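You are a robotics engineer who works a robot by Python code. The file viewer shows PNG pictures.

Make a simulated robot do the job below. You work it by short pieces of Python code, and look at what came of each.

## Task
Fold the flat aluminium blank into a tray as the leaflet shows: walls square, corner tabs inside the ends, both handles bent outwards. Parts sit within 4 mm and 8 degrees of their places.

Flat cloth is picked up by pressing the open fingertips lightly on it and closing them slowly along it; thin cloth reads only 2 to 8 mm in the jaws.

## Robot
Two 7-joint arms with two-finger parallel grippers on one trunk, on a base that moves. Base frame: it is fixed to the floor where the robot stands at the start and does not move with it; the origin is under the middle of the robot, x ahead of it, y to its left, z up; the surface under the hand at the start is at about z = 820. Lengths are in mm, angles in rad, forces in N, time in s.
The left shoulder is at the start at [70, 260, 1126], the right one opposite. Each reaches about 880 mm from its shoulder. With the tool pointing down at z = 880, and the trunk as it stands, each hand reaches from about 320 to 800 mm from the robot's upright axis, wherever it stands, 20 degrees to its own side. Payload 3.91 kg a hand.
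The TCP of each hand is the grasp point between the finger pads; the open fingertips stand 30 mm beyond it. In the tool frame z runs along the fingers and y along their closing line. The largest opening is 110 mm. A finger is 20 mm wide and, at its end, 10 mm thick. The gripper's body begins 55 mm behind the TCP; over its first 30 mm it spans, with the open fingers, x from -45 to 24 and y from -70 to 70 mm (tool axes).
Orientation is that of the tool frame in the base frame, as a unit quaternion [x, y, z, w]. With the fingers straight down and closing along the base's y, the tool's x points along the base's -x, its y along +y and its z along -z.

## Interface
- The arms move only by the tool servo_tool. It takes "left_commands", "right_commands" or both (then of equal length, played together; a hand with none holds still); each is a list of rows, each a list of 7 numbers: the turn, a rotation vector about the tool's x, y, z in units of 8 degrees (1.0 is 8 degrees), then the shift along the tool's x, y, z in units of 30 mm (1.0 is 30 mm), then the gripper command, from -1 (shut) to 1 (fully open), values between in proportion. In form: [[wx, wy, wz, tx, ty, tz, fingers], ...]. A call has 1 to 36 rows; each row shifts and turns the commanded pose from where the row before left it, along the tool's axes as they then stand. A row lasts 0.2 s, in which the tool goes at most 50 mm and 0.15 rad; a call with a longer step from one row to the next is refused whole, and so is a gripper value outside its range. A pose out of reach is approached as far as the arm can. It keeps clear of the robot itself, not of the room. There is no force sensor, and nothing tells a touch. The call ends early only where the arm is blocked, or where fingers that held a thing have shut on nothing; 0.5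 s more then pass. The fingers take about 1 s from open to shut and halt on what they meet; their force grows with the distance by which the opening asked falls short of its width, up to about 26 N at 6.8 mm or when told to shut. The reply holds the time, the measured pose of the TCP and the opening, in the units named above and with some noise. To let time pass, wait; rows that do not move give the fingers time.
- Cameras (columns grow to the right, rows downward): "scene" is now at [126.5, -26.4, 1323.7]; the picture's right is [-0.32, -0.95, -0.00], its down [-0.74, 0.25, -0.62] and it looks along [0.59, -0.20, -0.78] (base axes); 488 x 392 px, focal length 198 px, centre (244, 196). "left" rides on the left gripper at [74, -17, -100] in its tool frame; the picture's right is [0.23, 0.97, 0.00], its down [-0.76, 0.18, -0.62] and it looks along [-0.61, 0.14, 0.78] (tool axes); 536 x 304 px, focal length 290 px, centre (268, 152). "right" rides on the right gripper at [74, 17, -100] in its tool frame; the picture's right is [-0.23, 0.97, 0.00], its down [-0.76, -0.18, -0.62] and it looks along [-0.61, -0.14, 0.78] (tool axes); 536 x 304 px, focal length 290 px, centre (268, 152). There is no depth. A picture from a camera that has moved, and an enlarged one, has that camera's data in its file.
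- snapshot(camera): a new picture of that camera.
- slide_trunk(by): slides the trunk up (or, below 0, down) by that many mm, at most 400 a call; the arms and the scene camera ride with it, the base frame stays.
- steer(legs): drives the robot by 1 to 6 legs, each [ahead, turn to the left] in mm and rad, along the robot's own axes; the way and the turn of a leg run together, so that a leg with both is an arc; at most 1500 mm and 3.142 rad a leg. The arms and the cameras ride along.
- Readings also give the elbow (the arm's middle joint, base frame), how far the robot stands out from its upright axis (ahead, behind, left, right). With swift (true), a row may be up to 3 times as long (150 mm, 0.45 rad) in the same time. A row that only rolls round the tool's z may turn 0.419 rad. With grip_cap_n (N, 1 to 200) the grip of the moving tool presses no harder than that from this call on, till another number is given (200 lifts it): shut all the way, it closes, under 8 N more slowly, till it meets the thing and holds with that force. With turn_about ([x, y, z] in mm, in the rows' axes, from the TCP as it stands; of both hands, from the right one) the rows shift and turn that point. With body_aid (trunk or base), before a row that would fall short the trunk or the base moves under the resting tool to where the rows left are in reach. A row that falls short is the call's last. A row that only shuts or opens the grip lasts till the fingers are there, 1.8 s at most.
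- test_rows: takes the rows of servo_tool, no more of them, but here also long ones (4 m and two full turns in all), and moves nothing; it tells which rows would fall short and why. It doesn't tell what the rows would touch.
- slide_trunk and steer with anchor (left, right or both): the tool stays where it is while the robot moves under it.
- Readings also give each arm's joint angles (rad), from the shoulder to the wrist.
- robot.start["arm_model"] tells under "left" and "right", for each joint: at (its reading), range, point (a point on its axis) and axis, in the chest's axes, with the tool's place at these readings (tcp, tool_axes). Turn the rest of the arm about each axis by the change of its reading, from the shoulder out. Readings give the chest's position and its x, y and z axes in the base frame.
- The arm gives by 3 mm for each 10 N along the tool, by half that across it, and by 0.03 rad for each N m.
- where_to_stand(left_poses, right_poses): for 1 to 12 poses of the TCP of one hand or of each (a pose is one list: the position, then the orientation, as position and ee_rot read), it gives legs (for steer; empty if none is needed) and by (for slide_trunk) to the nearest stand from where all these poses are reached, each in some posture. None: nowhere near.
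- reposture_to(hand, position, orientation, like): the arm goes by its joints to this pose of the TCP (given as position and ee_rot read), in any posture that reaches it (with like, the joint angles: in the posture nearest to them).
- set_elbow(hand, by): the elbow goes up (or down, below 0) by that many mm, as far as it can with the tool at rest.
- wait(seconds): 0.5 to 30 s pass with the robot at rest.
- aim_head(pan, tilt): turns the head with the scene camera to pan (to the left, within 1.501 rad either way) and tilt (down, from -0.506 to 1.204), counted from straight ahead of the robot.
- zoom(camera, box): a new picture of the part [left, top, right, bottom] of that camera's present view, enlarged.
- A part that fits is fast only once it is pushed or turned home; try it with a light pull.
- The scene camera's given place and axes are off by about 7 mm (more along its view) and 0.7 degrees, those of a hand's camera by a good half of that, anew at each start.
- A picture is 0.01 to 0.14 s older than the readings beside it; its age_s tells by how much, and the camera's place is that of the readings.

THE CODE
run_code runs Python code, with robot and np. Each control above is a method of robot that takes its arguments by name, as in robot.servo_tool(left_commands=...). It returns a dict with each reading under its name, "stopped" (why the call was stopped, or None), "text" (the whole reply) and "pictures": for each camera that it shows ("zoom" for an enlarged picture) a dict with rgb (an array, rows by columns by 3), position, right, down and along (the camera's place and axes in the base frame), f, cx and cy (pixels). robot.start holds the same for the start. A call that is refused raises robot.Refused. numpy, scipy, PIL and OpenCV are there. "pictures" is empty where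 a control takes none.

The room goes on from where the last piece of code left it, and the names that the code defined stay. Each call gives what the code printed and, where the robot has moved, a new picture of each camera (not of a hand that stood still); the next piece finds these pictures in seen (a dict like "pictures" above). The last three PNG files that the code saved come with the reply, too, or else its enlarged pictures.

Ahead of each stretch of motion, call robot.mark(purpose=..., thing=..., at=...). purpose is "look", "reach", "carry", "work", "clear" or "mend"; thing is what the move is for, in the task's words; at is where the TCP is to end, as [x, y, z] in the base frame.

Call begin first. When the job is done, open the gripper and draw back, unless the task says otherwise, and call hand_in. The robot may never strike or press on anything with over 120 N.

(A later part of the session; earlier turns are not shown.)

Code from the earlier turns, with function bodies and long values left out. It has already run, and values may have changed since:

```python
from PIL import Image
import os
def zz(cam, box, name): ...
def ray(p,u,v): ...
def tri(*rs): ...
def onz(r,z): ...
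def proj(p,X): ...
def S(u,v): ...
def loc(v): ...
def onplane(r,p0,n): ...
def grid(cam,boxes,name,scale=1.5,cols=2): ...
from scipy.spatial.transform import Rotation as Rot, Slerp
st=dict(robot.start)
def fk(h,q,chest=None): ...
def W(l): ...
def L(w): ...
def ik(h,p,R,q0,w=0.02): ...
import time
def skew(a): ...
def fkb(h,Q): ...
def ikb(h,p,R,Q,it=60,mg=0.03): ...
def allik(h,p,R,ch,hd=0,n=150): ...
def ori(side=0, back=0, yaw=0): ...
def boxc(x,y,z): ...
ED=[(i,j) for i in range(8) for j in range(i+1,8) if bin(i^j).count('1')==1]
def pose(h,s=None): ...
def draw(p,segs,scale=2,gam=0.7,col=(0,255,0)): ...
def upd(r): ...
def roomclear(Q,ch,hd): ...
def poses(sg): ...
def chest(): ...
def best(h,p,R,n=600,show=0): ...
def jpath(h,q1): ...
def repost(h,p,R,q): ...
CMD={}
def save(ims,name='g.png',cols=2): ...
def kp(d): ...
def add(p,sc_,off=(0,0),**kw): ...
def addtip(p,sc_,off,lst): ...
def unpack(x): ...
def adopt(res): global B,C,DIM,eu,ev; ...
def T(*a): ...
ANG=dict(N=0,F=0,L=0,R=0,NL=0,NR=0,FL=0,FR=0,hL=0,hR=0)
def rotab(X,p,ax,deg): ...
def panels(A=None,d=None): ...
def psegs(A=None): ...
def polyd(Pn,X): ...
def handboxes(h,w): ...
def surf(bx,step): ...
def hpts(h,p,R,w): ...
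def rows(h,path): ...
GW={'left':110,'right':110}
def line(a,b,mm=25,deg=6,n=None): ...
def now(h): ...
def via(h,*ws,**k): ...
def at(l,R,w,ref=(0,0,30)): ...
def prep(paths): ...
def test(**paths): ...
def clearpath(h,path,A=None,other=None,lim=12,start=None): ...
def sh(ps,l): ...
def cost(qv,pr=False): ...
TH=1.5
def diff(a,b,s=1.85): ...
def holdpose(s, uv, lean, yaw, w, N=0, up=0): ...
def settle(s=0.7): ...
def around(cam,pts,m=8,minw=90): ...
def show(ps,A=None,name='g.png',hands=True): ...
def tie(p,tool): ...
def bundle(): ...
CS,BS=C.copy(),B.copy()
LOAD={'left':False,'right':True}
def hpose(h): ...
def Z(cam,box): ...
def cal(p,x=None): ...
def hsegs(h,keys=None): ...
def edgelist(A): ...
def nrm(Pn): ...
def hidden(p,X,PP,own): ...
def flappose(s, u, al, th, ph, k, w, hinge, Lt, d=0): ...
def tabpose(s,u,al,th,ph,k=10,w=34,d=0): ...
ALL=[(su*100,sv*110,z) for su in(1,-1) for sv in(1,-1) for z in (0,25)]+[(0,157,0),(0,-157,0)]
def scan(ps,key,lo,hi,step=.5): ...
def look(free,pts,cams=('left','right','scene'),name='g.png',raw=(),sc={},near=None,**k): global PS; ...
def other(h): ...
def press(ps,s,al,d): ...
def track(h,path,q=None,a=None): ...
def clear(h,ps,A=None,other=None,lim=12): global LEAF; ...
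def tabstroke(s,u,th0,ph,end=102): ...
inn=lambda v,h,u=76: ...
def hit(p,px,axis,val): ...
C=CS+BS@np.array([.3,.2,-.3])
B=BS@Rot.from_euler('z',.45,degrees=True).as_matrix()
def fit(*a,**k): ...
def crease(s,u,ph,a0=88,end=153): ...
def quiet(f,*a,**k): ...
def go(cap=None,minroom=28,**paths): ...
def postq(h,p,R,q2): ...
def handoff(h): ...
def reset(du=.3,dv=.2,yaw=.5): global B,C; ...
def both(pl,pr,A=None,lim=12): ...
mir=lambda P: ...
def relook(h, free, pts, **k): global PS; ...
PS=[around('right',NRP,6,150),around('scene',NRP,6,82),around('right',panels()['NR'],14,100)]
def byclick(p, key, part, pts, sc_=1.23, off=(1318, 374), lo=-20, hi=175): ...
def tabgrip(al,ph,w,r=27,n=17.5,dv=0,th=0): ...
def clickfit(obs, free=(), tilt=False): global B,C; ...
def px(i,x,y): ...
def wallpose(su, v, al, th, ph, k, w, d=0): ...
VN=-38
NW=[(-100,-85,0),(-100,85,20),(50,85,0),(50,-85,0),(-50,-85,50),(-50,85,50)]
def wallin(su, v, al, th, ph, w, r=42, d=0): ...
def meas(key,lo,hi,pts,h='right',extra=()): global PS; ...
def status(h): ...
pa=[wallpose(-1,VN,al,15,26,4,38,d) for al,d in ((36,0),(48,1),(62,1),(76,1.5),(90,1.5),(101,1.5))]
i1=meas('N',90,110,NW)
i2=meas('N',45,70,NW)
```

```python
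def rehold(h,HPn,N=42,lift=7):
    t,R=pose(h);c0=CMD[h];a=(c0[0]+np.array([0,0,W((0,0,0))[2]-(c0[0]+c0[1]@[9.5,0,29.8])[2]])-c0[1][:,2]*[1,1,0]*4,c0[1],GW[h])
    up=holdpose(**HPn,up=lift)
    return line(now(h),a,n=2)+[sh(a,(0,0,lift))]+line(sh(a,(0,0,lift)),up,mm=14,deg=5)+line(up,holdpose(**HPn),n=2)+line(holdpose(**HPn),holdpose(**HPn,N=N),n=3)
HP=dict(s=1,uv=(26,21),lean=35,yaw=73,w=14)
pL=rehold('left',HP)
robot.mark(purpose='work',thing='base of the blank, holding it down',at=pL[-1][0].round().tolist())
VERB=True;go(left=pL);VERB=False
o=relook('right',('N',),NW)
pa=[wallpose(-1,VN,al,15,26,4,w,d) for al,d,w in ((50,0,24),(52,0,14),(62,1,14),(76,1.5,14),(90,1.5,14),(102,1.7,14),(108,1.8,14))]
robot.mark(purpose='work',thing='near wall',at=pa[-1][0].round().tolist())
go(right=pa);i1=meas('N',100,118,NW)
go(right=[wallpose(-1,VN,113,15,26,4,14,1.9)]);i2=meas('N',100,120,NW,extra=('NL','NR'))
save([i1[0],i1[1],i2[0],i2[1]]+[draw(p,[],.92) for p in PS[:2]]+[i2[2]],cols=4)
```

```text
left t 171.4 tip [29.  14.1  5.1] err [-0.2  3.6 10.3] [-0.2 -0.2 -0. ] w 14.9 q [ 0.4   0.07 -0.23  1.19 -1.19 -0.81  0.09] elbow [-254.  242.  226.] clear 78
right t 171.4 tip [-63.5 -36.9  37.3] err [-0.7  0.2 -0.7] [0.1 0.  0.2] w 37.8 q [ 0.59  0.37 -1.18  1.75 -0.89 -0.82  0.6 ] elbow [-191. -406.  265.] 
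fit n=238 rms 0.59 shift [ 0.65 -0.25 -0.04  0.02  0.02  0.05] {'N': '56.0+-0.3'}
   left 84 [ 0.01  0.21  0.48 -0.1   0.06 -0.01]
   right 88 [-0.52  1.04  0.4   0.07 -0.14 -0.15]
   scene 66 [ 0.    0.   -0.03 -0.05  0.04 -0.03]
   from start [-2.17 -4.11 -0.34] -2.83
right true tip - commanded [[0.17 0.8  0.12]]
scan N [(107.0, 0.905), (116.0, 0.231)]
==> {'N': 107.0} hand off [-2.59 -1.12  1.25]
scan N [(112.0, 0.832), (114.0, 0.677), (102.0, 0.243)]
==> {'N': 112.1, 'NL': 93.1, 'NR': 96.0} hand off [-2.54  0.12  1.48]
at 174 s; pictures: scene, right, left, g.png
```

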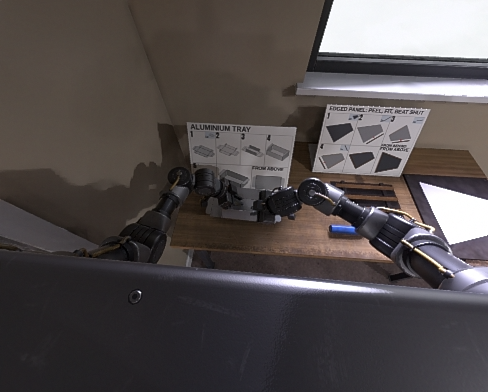

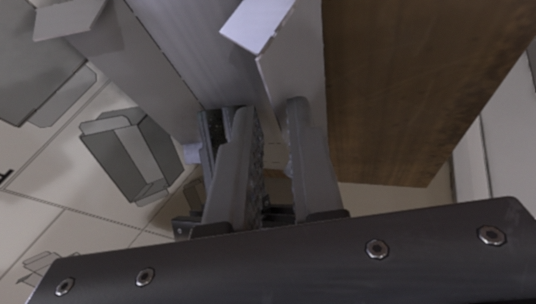

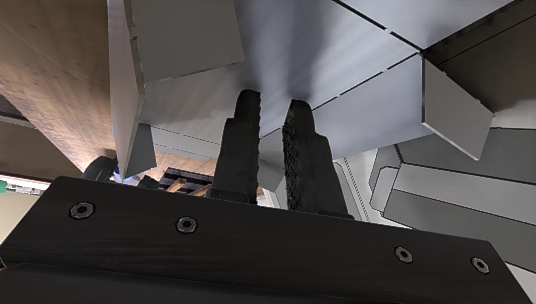

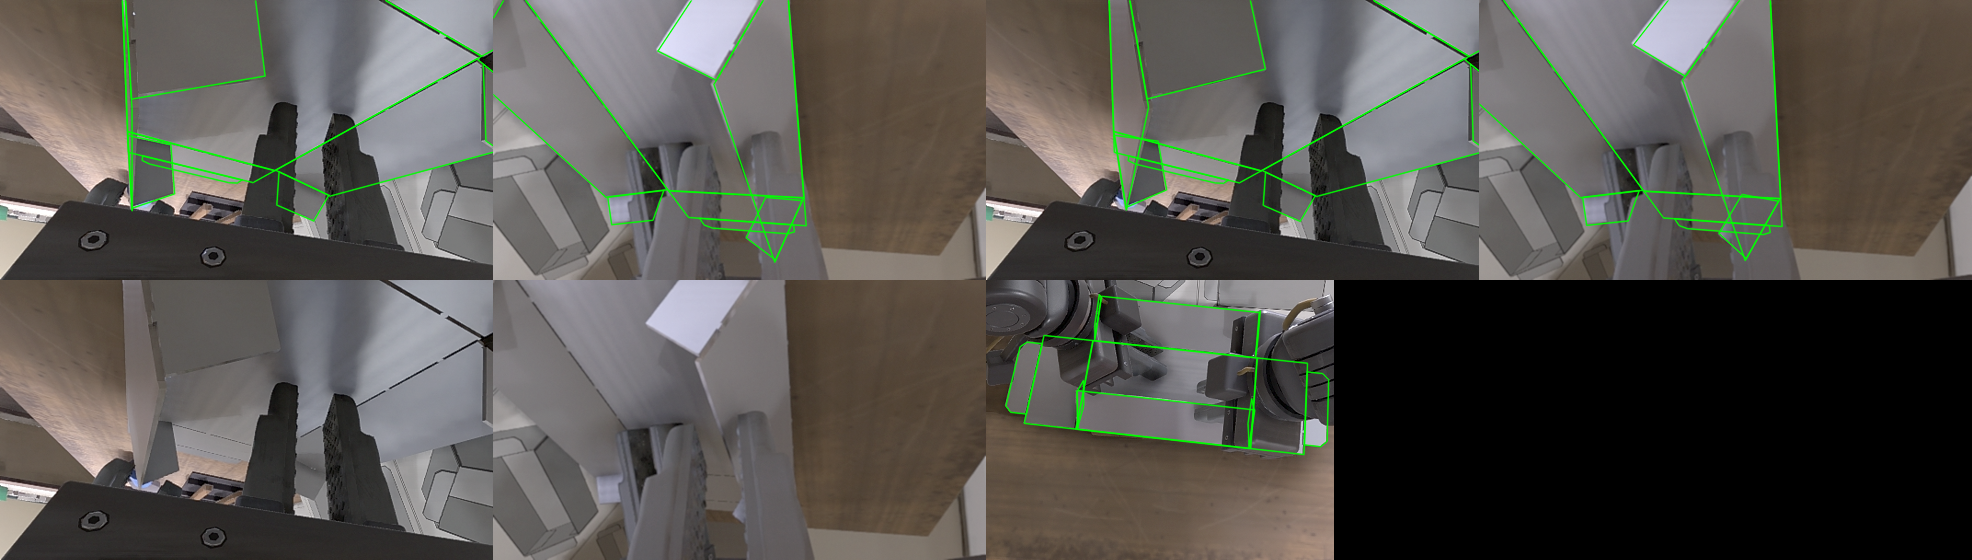

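```python
za=Z('left',[100,110,220,190])
go(right=[wallpose(-1,VN,118,15,26,4,14,2)]);i2=meas('N',105,125,NW,extra=('NL','NR'))
zb=Z('left',[100,110,220,190])
save([draw(za,[],1.2,.5),draw(zb,[],1.2,.5),draw(cal(dict(zb,ve=PS[0]['ve'])),psegs(),1.2,.5)]+i2,cols=3)
```

```text
scan N [(112.0, 0.773), (120.0, 0.264)]
==> {'N': 112.3, 'NL': 93.0, 'NR': 95.2} hand off [-5.14 -0.21  3.18]
at 174 s; pictures: scene, g.png
```

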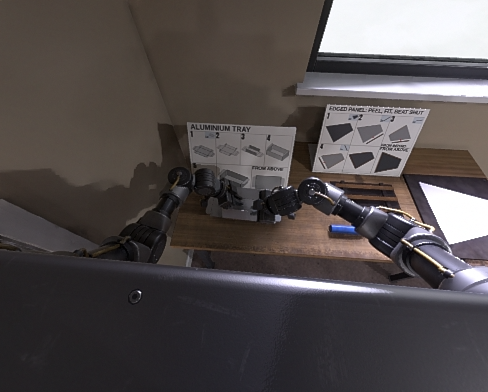

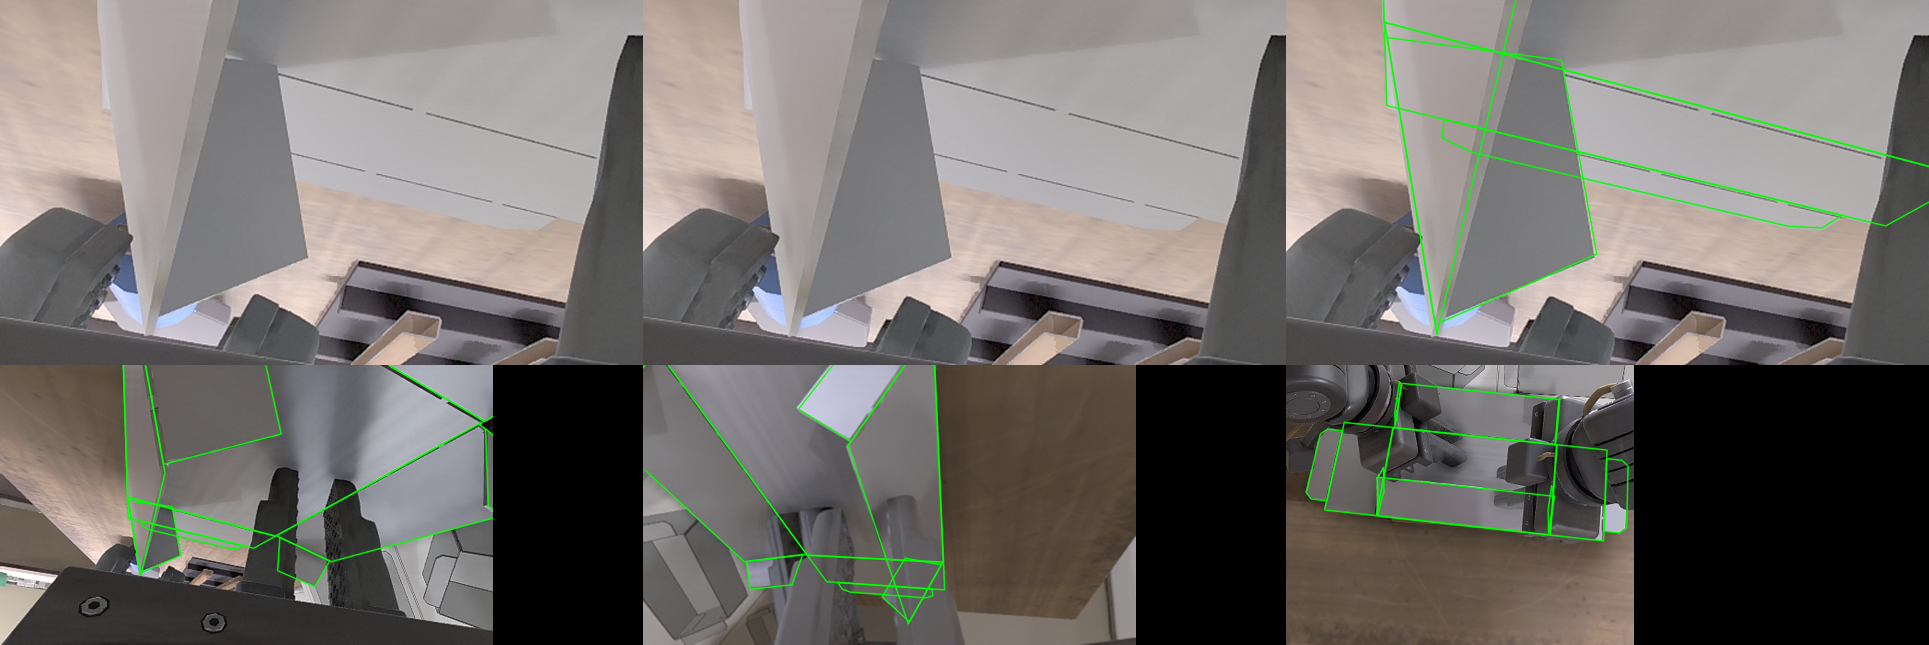

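```python
upd(robot.wait(seconds=6))
robot.mark(purpose='clear',thing='near wall',at=wallpose(-1,VN,56,15,26,4,38,0)[0].round().tolist())
go(right=[wallpose(-1,VN,al,15,26,4,w,0) for al,w in ((112,14),(102,14),(90,18),(78,26),(66,34),(56,38))]);i2=meas('N',52,108,NW)
save(i2,cols=3)
```

```text
scan N [(65.0, 0.864), (83.0, 0.223), (85.0, 0.209)]
==> {'N': 64.8} hand off [ 0.42 -0.55  0.98]
at 183 s; pictures: scene, right, g.png
```

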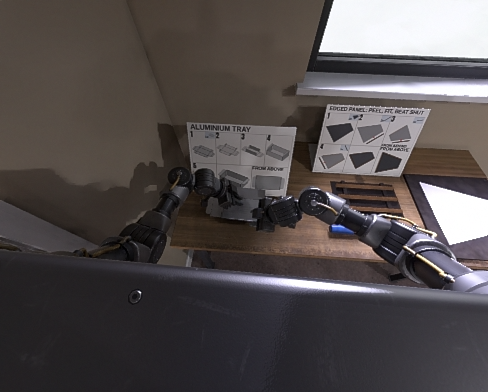

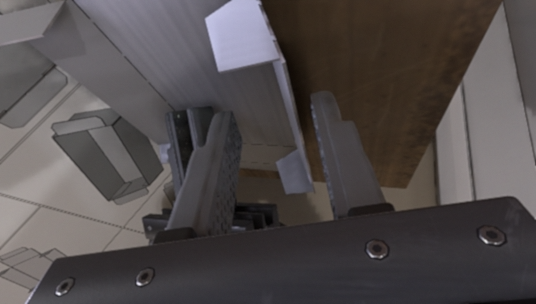

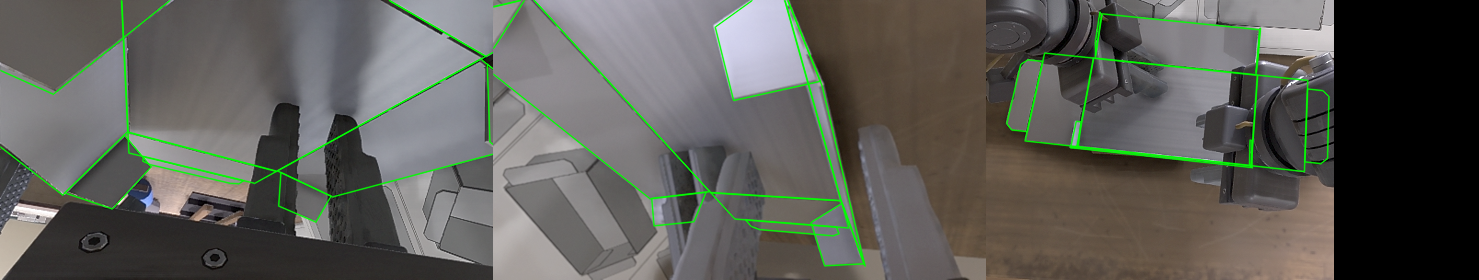

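```python
pa=[wallpose(-1,VN,al,15,26,4,w,d) for al,d,w in ((64,0,38),(78,1.5,38),(92,1.7,38),(104,2,38),(111,2.2,38))]
print(clear('right',pa[-1],{'N':111},other('right')))
robot.mark(purpose='work',thing='near wall',at=pa[-1][0].round().tolist())
go(right=pa);i1=meas('N',100,118,NW);t0=time.time()
for i in range(6): upd(robot.wait(seconds=30));print(round(time.time()-t0),st['t'],((pose('right')[0]-CMD['right'][0])@B).round(1),st['right_gripper_width'])
i2=meas('N',100,118,NW)
go(right=[wallpose(-1,VN,al,15,26,4,38,0) for al in (106,94,82,71,62)]);i3=meas('N',55,108,NW)
save([i2[0],i2[1],i3[0],i3[1]],cols=4)
```

```text
{'tip+1:N': -0.7}
scan N [(110.0, 0.746), (112.0, 0.584), (104.0, 0.271)]
==> {'N': 109.5} hand off [-3.16 -2.38  1.57]
9 213.9 [-0.4 -2.7  1. ] 38.2
19 243.9 [-0.3 -2.8  0.9] 38.2
29 273.9 [-0.2 -2.8  0.8] 38.2
40 303.9 [-0.1 -2.9  0.8] 38.2
50 333.9 [-0.1 -2.9  0.7] 38.2
60 363.9 [-0.1 -2.9  0.7] 38.2
scan N [(108.0, 0.759)]
==> {'N': 105.7} hand off [-3.1  -2.14  0.94]
scan N [(65.0, 0.882), (106.0, 0.219), (85.0, 0.213)]
==> {'N': 65.9} hand off [-0.37  0.1   0.32]
at 366 s; pictures: scene, right, left, g.png
```

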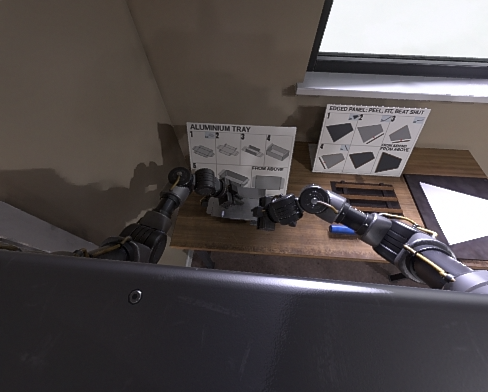

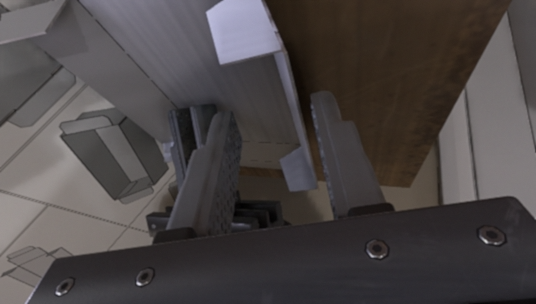

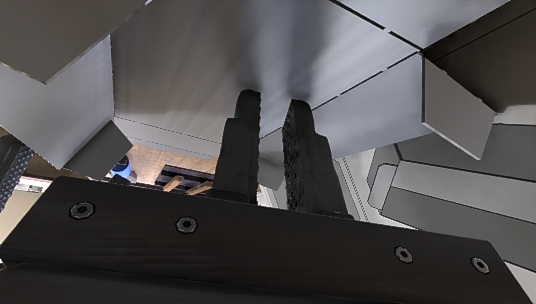

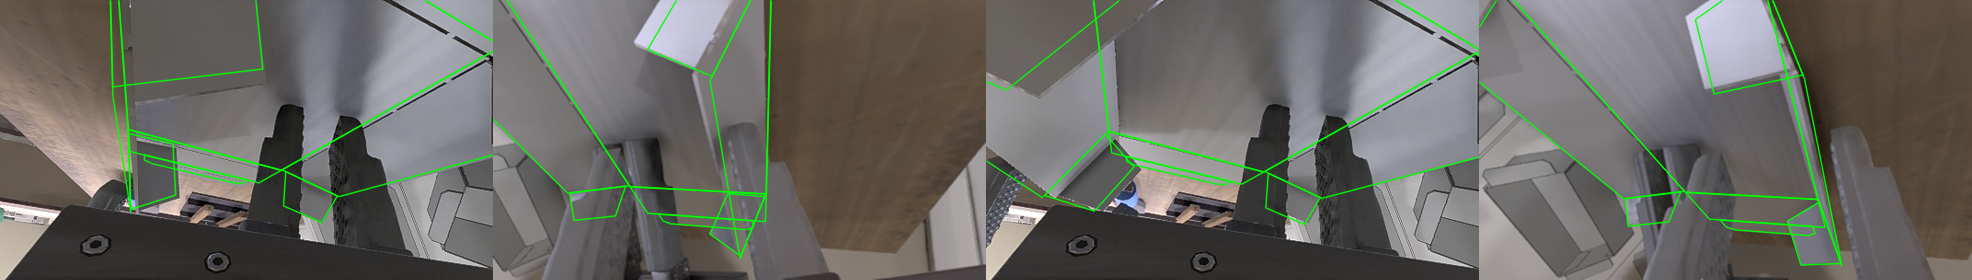

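```python
def full(free,h='right',pts=None,name='g.png',raw=()):
    global PS
    pts=pts or NW;ld=dict(LOAD);LOAD[h]=True
    PS=[around(c_,pts if c_!='scene' else ALL,6,82 if c_=='scene' else 150) for c_ in ('left','right','scene')];PS[2]['sig']=.5
    quiet(fit,PS,free,rng_mm=(6,4,3,2));fit(PS,free);LOAD.update(ld);o=handoff(h)
    f_=lambda p:1.23 if p['cam']!='scene' else .955
    save([draw(cal(p),psegs(),f_(p)) for p in PS]+[draw(p,[],f_(p)) for p in PS if p['cam'] in raw],name,3);return o
ANG.update(N=66,NR=94,NL=92);B=B@Rot.from_euler('z',.8,degrees=True).as_matrix();C=C+B@[1.2,0,0]
o=full(('N',))
def ntab(su,s,al,be,rho,r):
    a=np.radians(al);b=np.radians(be)
    return np.array([su*(DIM[0]+r*np.cos(a)),s*DIM[3],-TH/2+r*np.sin(a)])+rho*(np.cos(b)*np.array([0,s,0])+np.sin(b)*np.array([-su*np.sin(a),0,np.cos(a)]))
def wori(su,th,ph): return B@Rot.from_euler('y',su*th,degrees=True).as_matrix()@B.T@ori(0,ph,90)
al=ANG['N'];Rw=wori(-1,22,22)
op=lambda be,rho=15,r=32:at(ntab(-1,-1,al,be,rho,r)+[0,4.5,0],Rw,38,(9.5,-19,30))
a=now('right');pa0=via('right',sh(a,(0,0,10)),sh(op(118),(0,0,10)),op(118),mm=16,deg=4)
print(clearpath('right',pa0,other=other('right'),lim=6))
for be in (90,60,30,3): print(be,clear('right',op(be),{'NR':be-3},lim=6))
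```

```text
fit n=233 rms 0.62 shift [ 0.11  0.04 -0.04  0.01  0.01  0.01] {'N': '64.7+-0.3'}
   left 77 [-0.17 -0.77 -0.6   0.    0.17  0.04]
   right 91 [-1.27  0.7  -0.78  0.16 -0.17 -0.04]
   scene 65 [-0.01  0.02 -0.05 -0.04  0.02  0.05]
   from start [ 2.68 -7.42 -0.34] -1.76
right true tip - commanded [[ 2.49 -2.51  0.87]]
{'tip+1:N': 5.4, 'tip-1:NR': 4.0}
90 {'tip-1:NR': -0.5}
60 {'tip-1:NR': -0.2}
30 {'tip-1:NR': 0.3}
3 {'tip-1:N': 0.3, 'tip-1:NR': 0.0}
at 366 s; pictures: g.png
```

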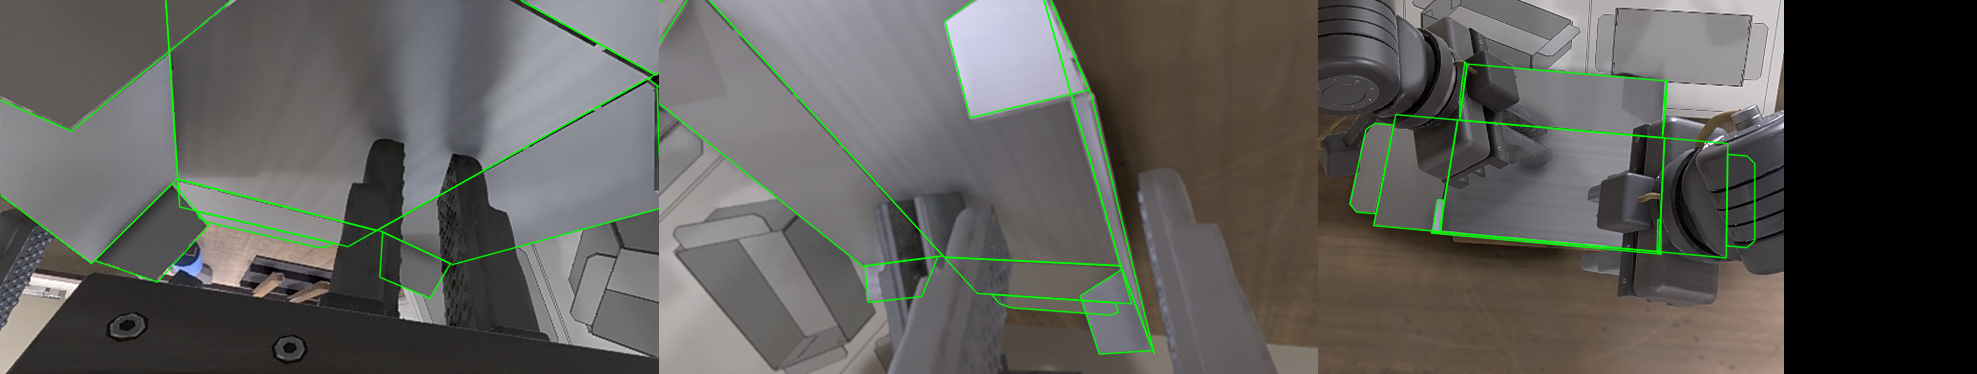

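```python
CMD['right']=(CMD['right'][0]+B@(.7*o),CMD['right'][1])
a=now('right');pa=via('right',sh(op(120),(0,0,6)),mm=14,deg=4)+[op(b) for b in (105,85,65,45,25,6)]
robot.mark(purpose='mend',thing='near right corner tab, opened so the wall can be creased',at=pa[-1][0].round().tolist())
go(right=pa);upd(robot.wait(seconds=4))
NT=[(-75,-110,45),(-50,-110,0),(50,-85,0),(-50,85,0),(-50,-60,60),(50,85,0)]
i1=meas('NR',-10,30,NT,extra=('N',))
go(right=[op(b) for b in (25,45,65,85,105)]);i2=meas('NR',0,100,NT,extra=('N',))
save([i1[0],i1[1],i2[0],i2[1]]+[draw(p,[],.92) for p in PS[:2]],cols=4)
```

```text
scan NR [(28.0, 0.571), (-9.0, 0.213), (-7.0, 0.191)]
==> {'NR': 34.5, 'N': 53.7} hand off [ 1.05  0.82 -0.51]
scan NR [(61.0, 0.488), (64.0, 0.468), (58.0, 0.43)]
==> {'NR': 62.1, 'N': 52.1} hand off [-0.66 -0.09  0.25]
at 374 s; pictures: scene, right, g.png
```

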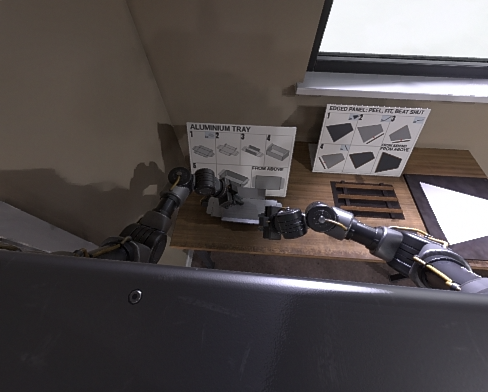

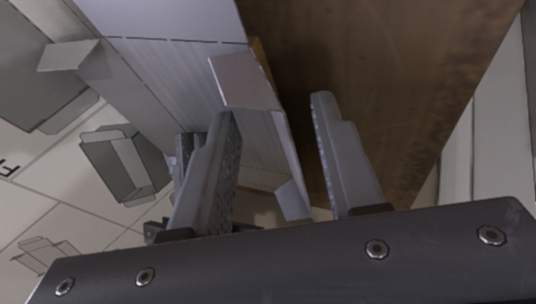

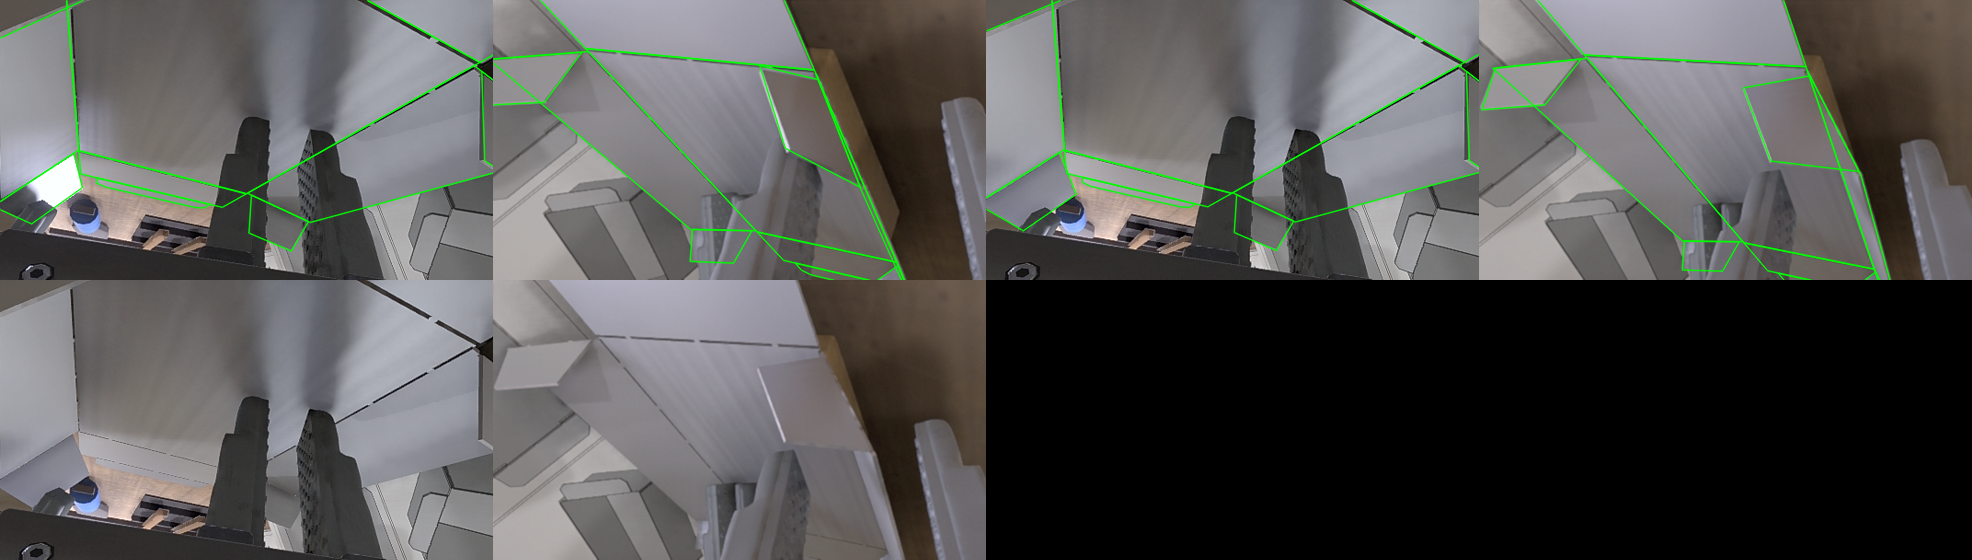

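```python
a=now('right');w0=wallin(-1,VN,62,15,26,38)
pa=via('right',w0,mm=16)+[wallin(-1,VN,x,15,26,38,d=1) for x in (50,38,26)]
print(clearpath('right',pa[:-3],lim=5))
robot.mark(purpose='work',thing='near wall',at=pa[-1][0].round().tolist())
go(right=pa);upd(robot.wait(seconds=2));i1=meas('N',15,40,NW)
pa=[wallpose(-1,VN,al,15,26,4,38,d) for al,d in ((25,-9),(38,-2))]
go(right=pa);i2=meas('N',30,58,NW)
pa=[wallpose(-1,VN,al,15,26,4,38,d) for al,d in ((50,1),(65,1.3),(80,1.5),(94,1.8),(105,2),(111,2.3))]
go(right=pa);upd(robot.wait(seconds=4));i3=meas('N',100,118,NW)
go(right=[wallpose(-1,VN,al,15,26,4,38,0) for al in (105,94,83,72)]);i4=meas('N',62,108,NW)
save([i1[1],i2[1],i3[1],i4[1]],cols=4)
```

```text
{}
scan N [(25.0, 0.962), (38.0, 0.4)]
==> {'N': 25.5} hand off [-0.11  0.2   1.29]
scan N [(43.0, 0.869), (33.0, 0.408), (53.0, 0.331)]
==> {'N': 43.0} hand off [-0.66  0.13 -0.79]
scan N [(111.0, 0.638), (104.0, 0.245), (102.0, 0.24)]
==> {'N': 110.1} hand off [-2.84  0.21  1.25]
scan N [(71.0, 0.663), (97.0, 0.207), (84.0, 0.203)]
==> {'N': 71.4} hand off [-1.61  0.02  0.6 ]
at 385 s; pictures: scene, right, g.png
```

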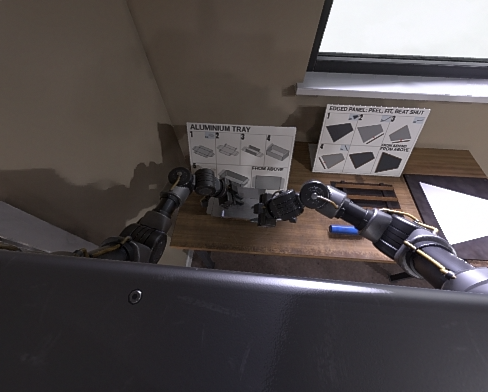

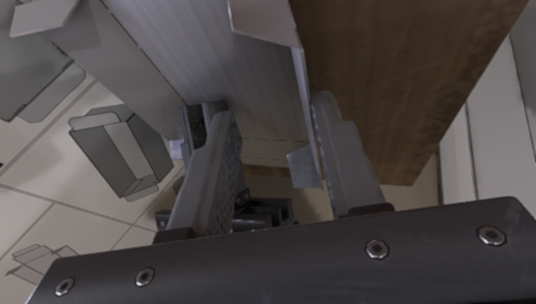

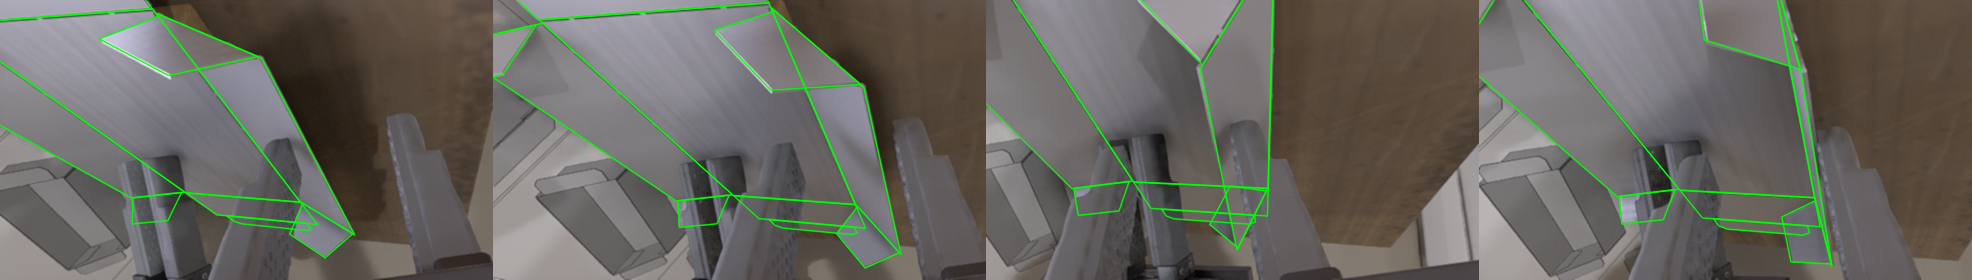

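```python
go(right=[wallpose(-1,VN,al,15,26,4,38,0) for al in (63,54)]);i4=meas('N',50,78,NW,extra=('NR','NL'))
save(i4,cols=3)
```

```text
scan N [(63.0, 0.86), (74.0, 0.283)]
==> {'N': 63.1, 'NR': 61.4, 'NL': 92.5} hand off [-0.86  1.65 -0.24]
at 386 s; pictures: scene, right, g.png
```

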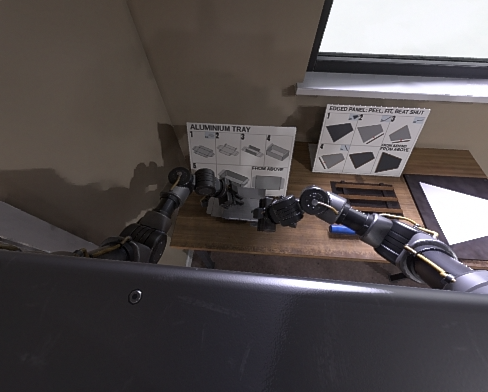

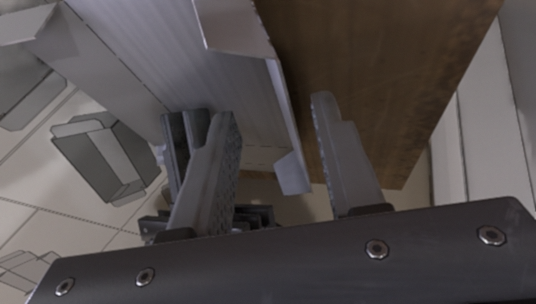

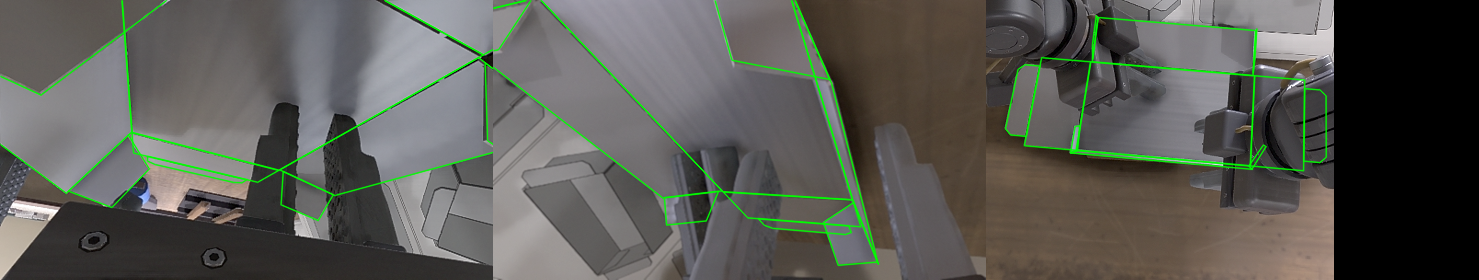

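```python
R0w=wori(-1,0,24);pin=lambda h,w:at((-DIM[0]-TH/2+.8,VN-6,h),R0w,w,(9.5,w/2,30))
pa=[wallpose(-1,VN,al,th,25,4,w,1.2) for al,th,w in ((64,12,26),(77,6,16),(89,0,8))]+[pin(h,8) for h in (27,13,3)]
pc=at((-DIM[0],VN-6,1.5),R0w,0,(9.5,0,30));print(clear('right',pc,{'N':90},other('right')))
robot.mark(purpose='work',thing='near wall, pinched at its fold',at=pc[0].round().tolist())
go(right=pa+[(pc[0],pc[1],4),pc,sh(pc,(0,0,-4))]);upd(robot.wait(seconds=4));i1=meas('N',80,100,NW);print(st['right_gripper_width'])
pa=[(pc[0],pc[1],14),pin(18,14),pin(36,14)]+[wallpose(-1,VN,al,th,25,4,w,0) for al,th,w in ((80,5,22),(68,10,30),(56,15,38))]
go(right=pa);i2=meas('N',50,95,NW)
save([i1[0],i1[1],i2[0],i2[1]],cols=4)
```

```text
{'tip+1:base': 1.3, 'tip+1:N': -0.7, 'fin+1:N': -0.7, 'tip-1:base': 1.3, 'tip-1:N': -0.7, 'fin-1:N': -0.7}
scan N [(90.0, 0.548), (99.0, 0.282), (84.0, 0.237)]
==> {'N': 90.0} hand off [0.04 0.18 4.75]
0.9
scan N [(63.0, 0.841), (86.0, 0.182), (89.0, 0.18)]
==> {'N': 63.1} hand off [-1.12  0.81 -0.74]
at 395 s; pictures: scene, g.png
```

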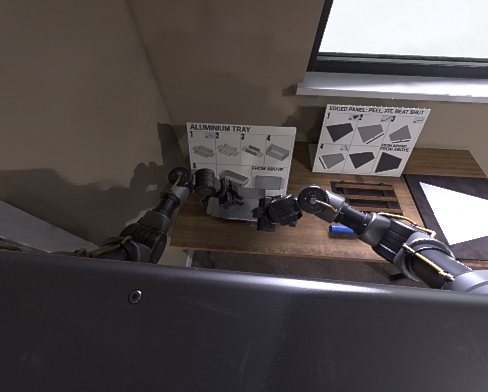

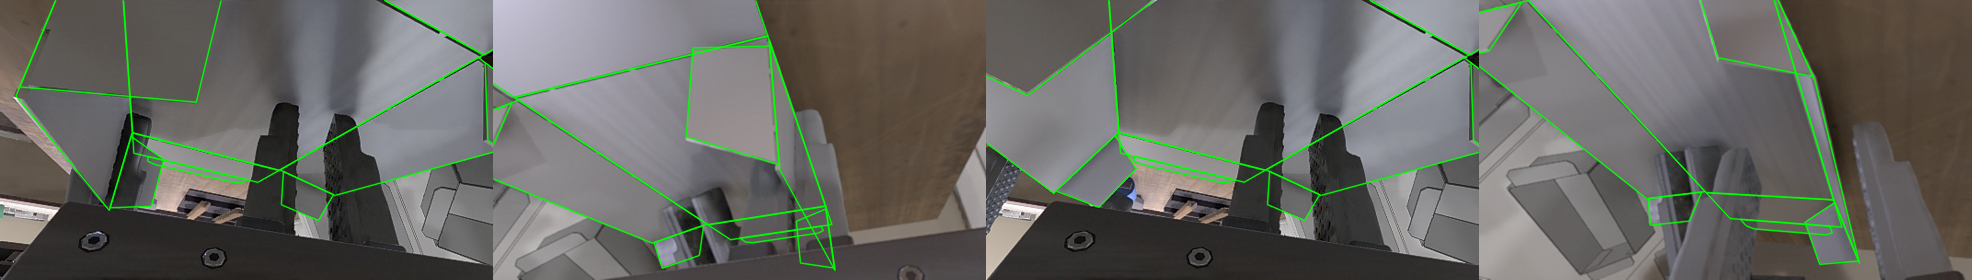

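```python
import json,glob
fs=sorted(glob.glob('pics/*_right.json'),key=lambda f:int(os.path.basename(f).split('_')[0]))
best_=None
for f in fs[-30:]:
    j=json.load(open(f));l=L(j['position'])
    if best_ is None or l[0]+l[1]<best_[0]: best_=(l[0]+l[1],f,j,l)
print(best_[1],best_[3],best_[2].keys())
pb={k:np.array(v) for k,v in best_[2].items()};pb['rgb']=np.array(Image.open(best_[1][:-4]+'png').convert('RGB'));pb['cam']='right'
blk=[CS+BS@x for x in boxc((-41,41),(-76,76),(-29.5,-1.8))]
sz=around('scene',[(-70,-100,0),(-70,100,0),(0,0,0)],2,60)
save([draw(cal(pb),[(blk[i],blk[j]) for i,j in ED],1.85,.55),draw(cal(sz),[(blk[i],blk[j]) for i,j in ED],1.85,.55),draw(pb,[],1.85,.55),draw(sz,[],1.85,.55)])
```

```text
pics/632_right.json [-130.   -201.4   103.51] dict_keys(['position', 'right', 'down', 'along', 'f', 'cx', 'cy', 'age_s'])
at 395 s; pictures: g.png
```

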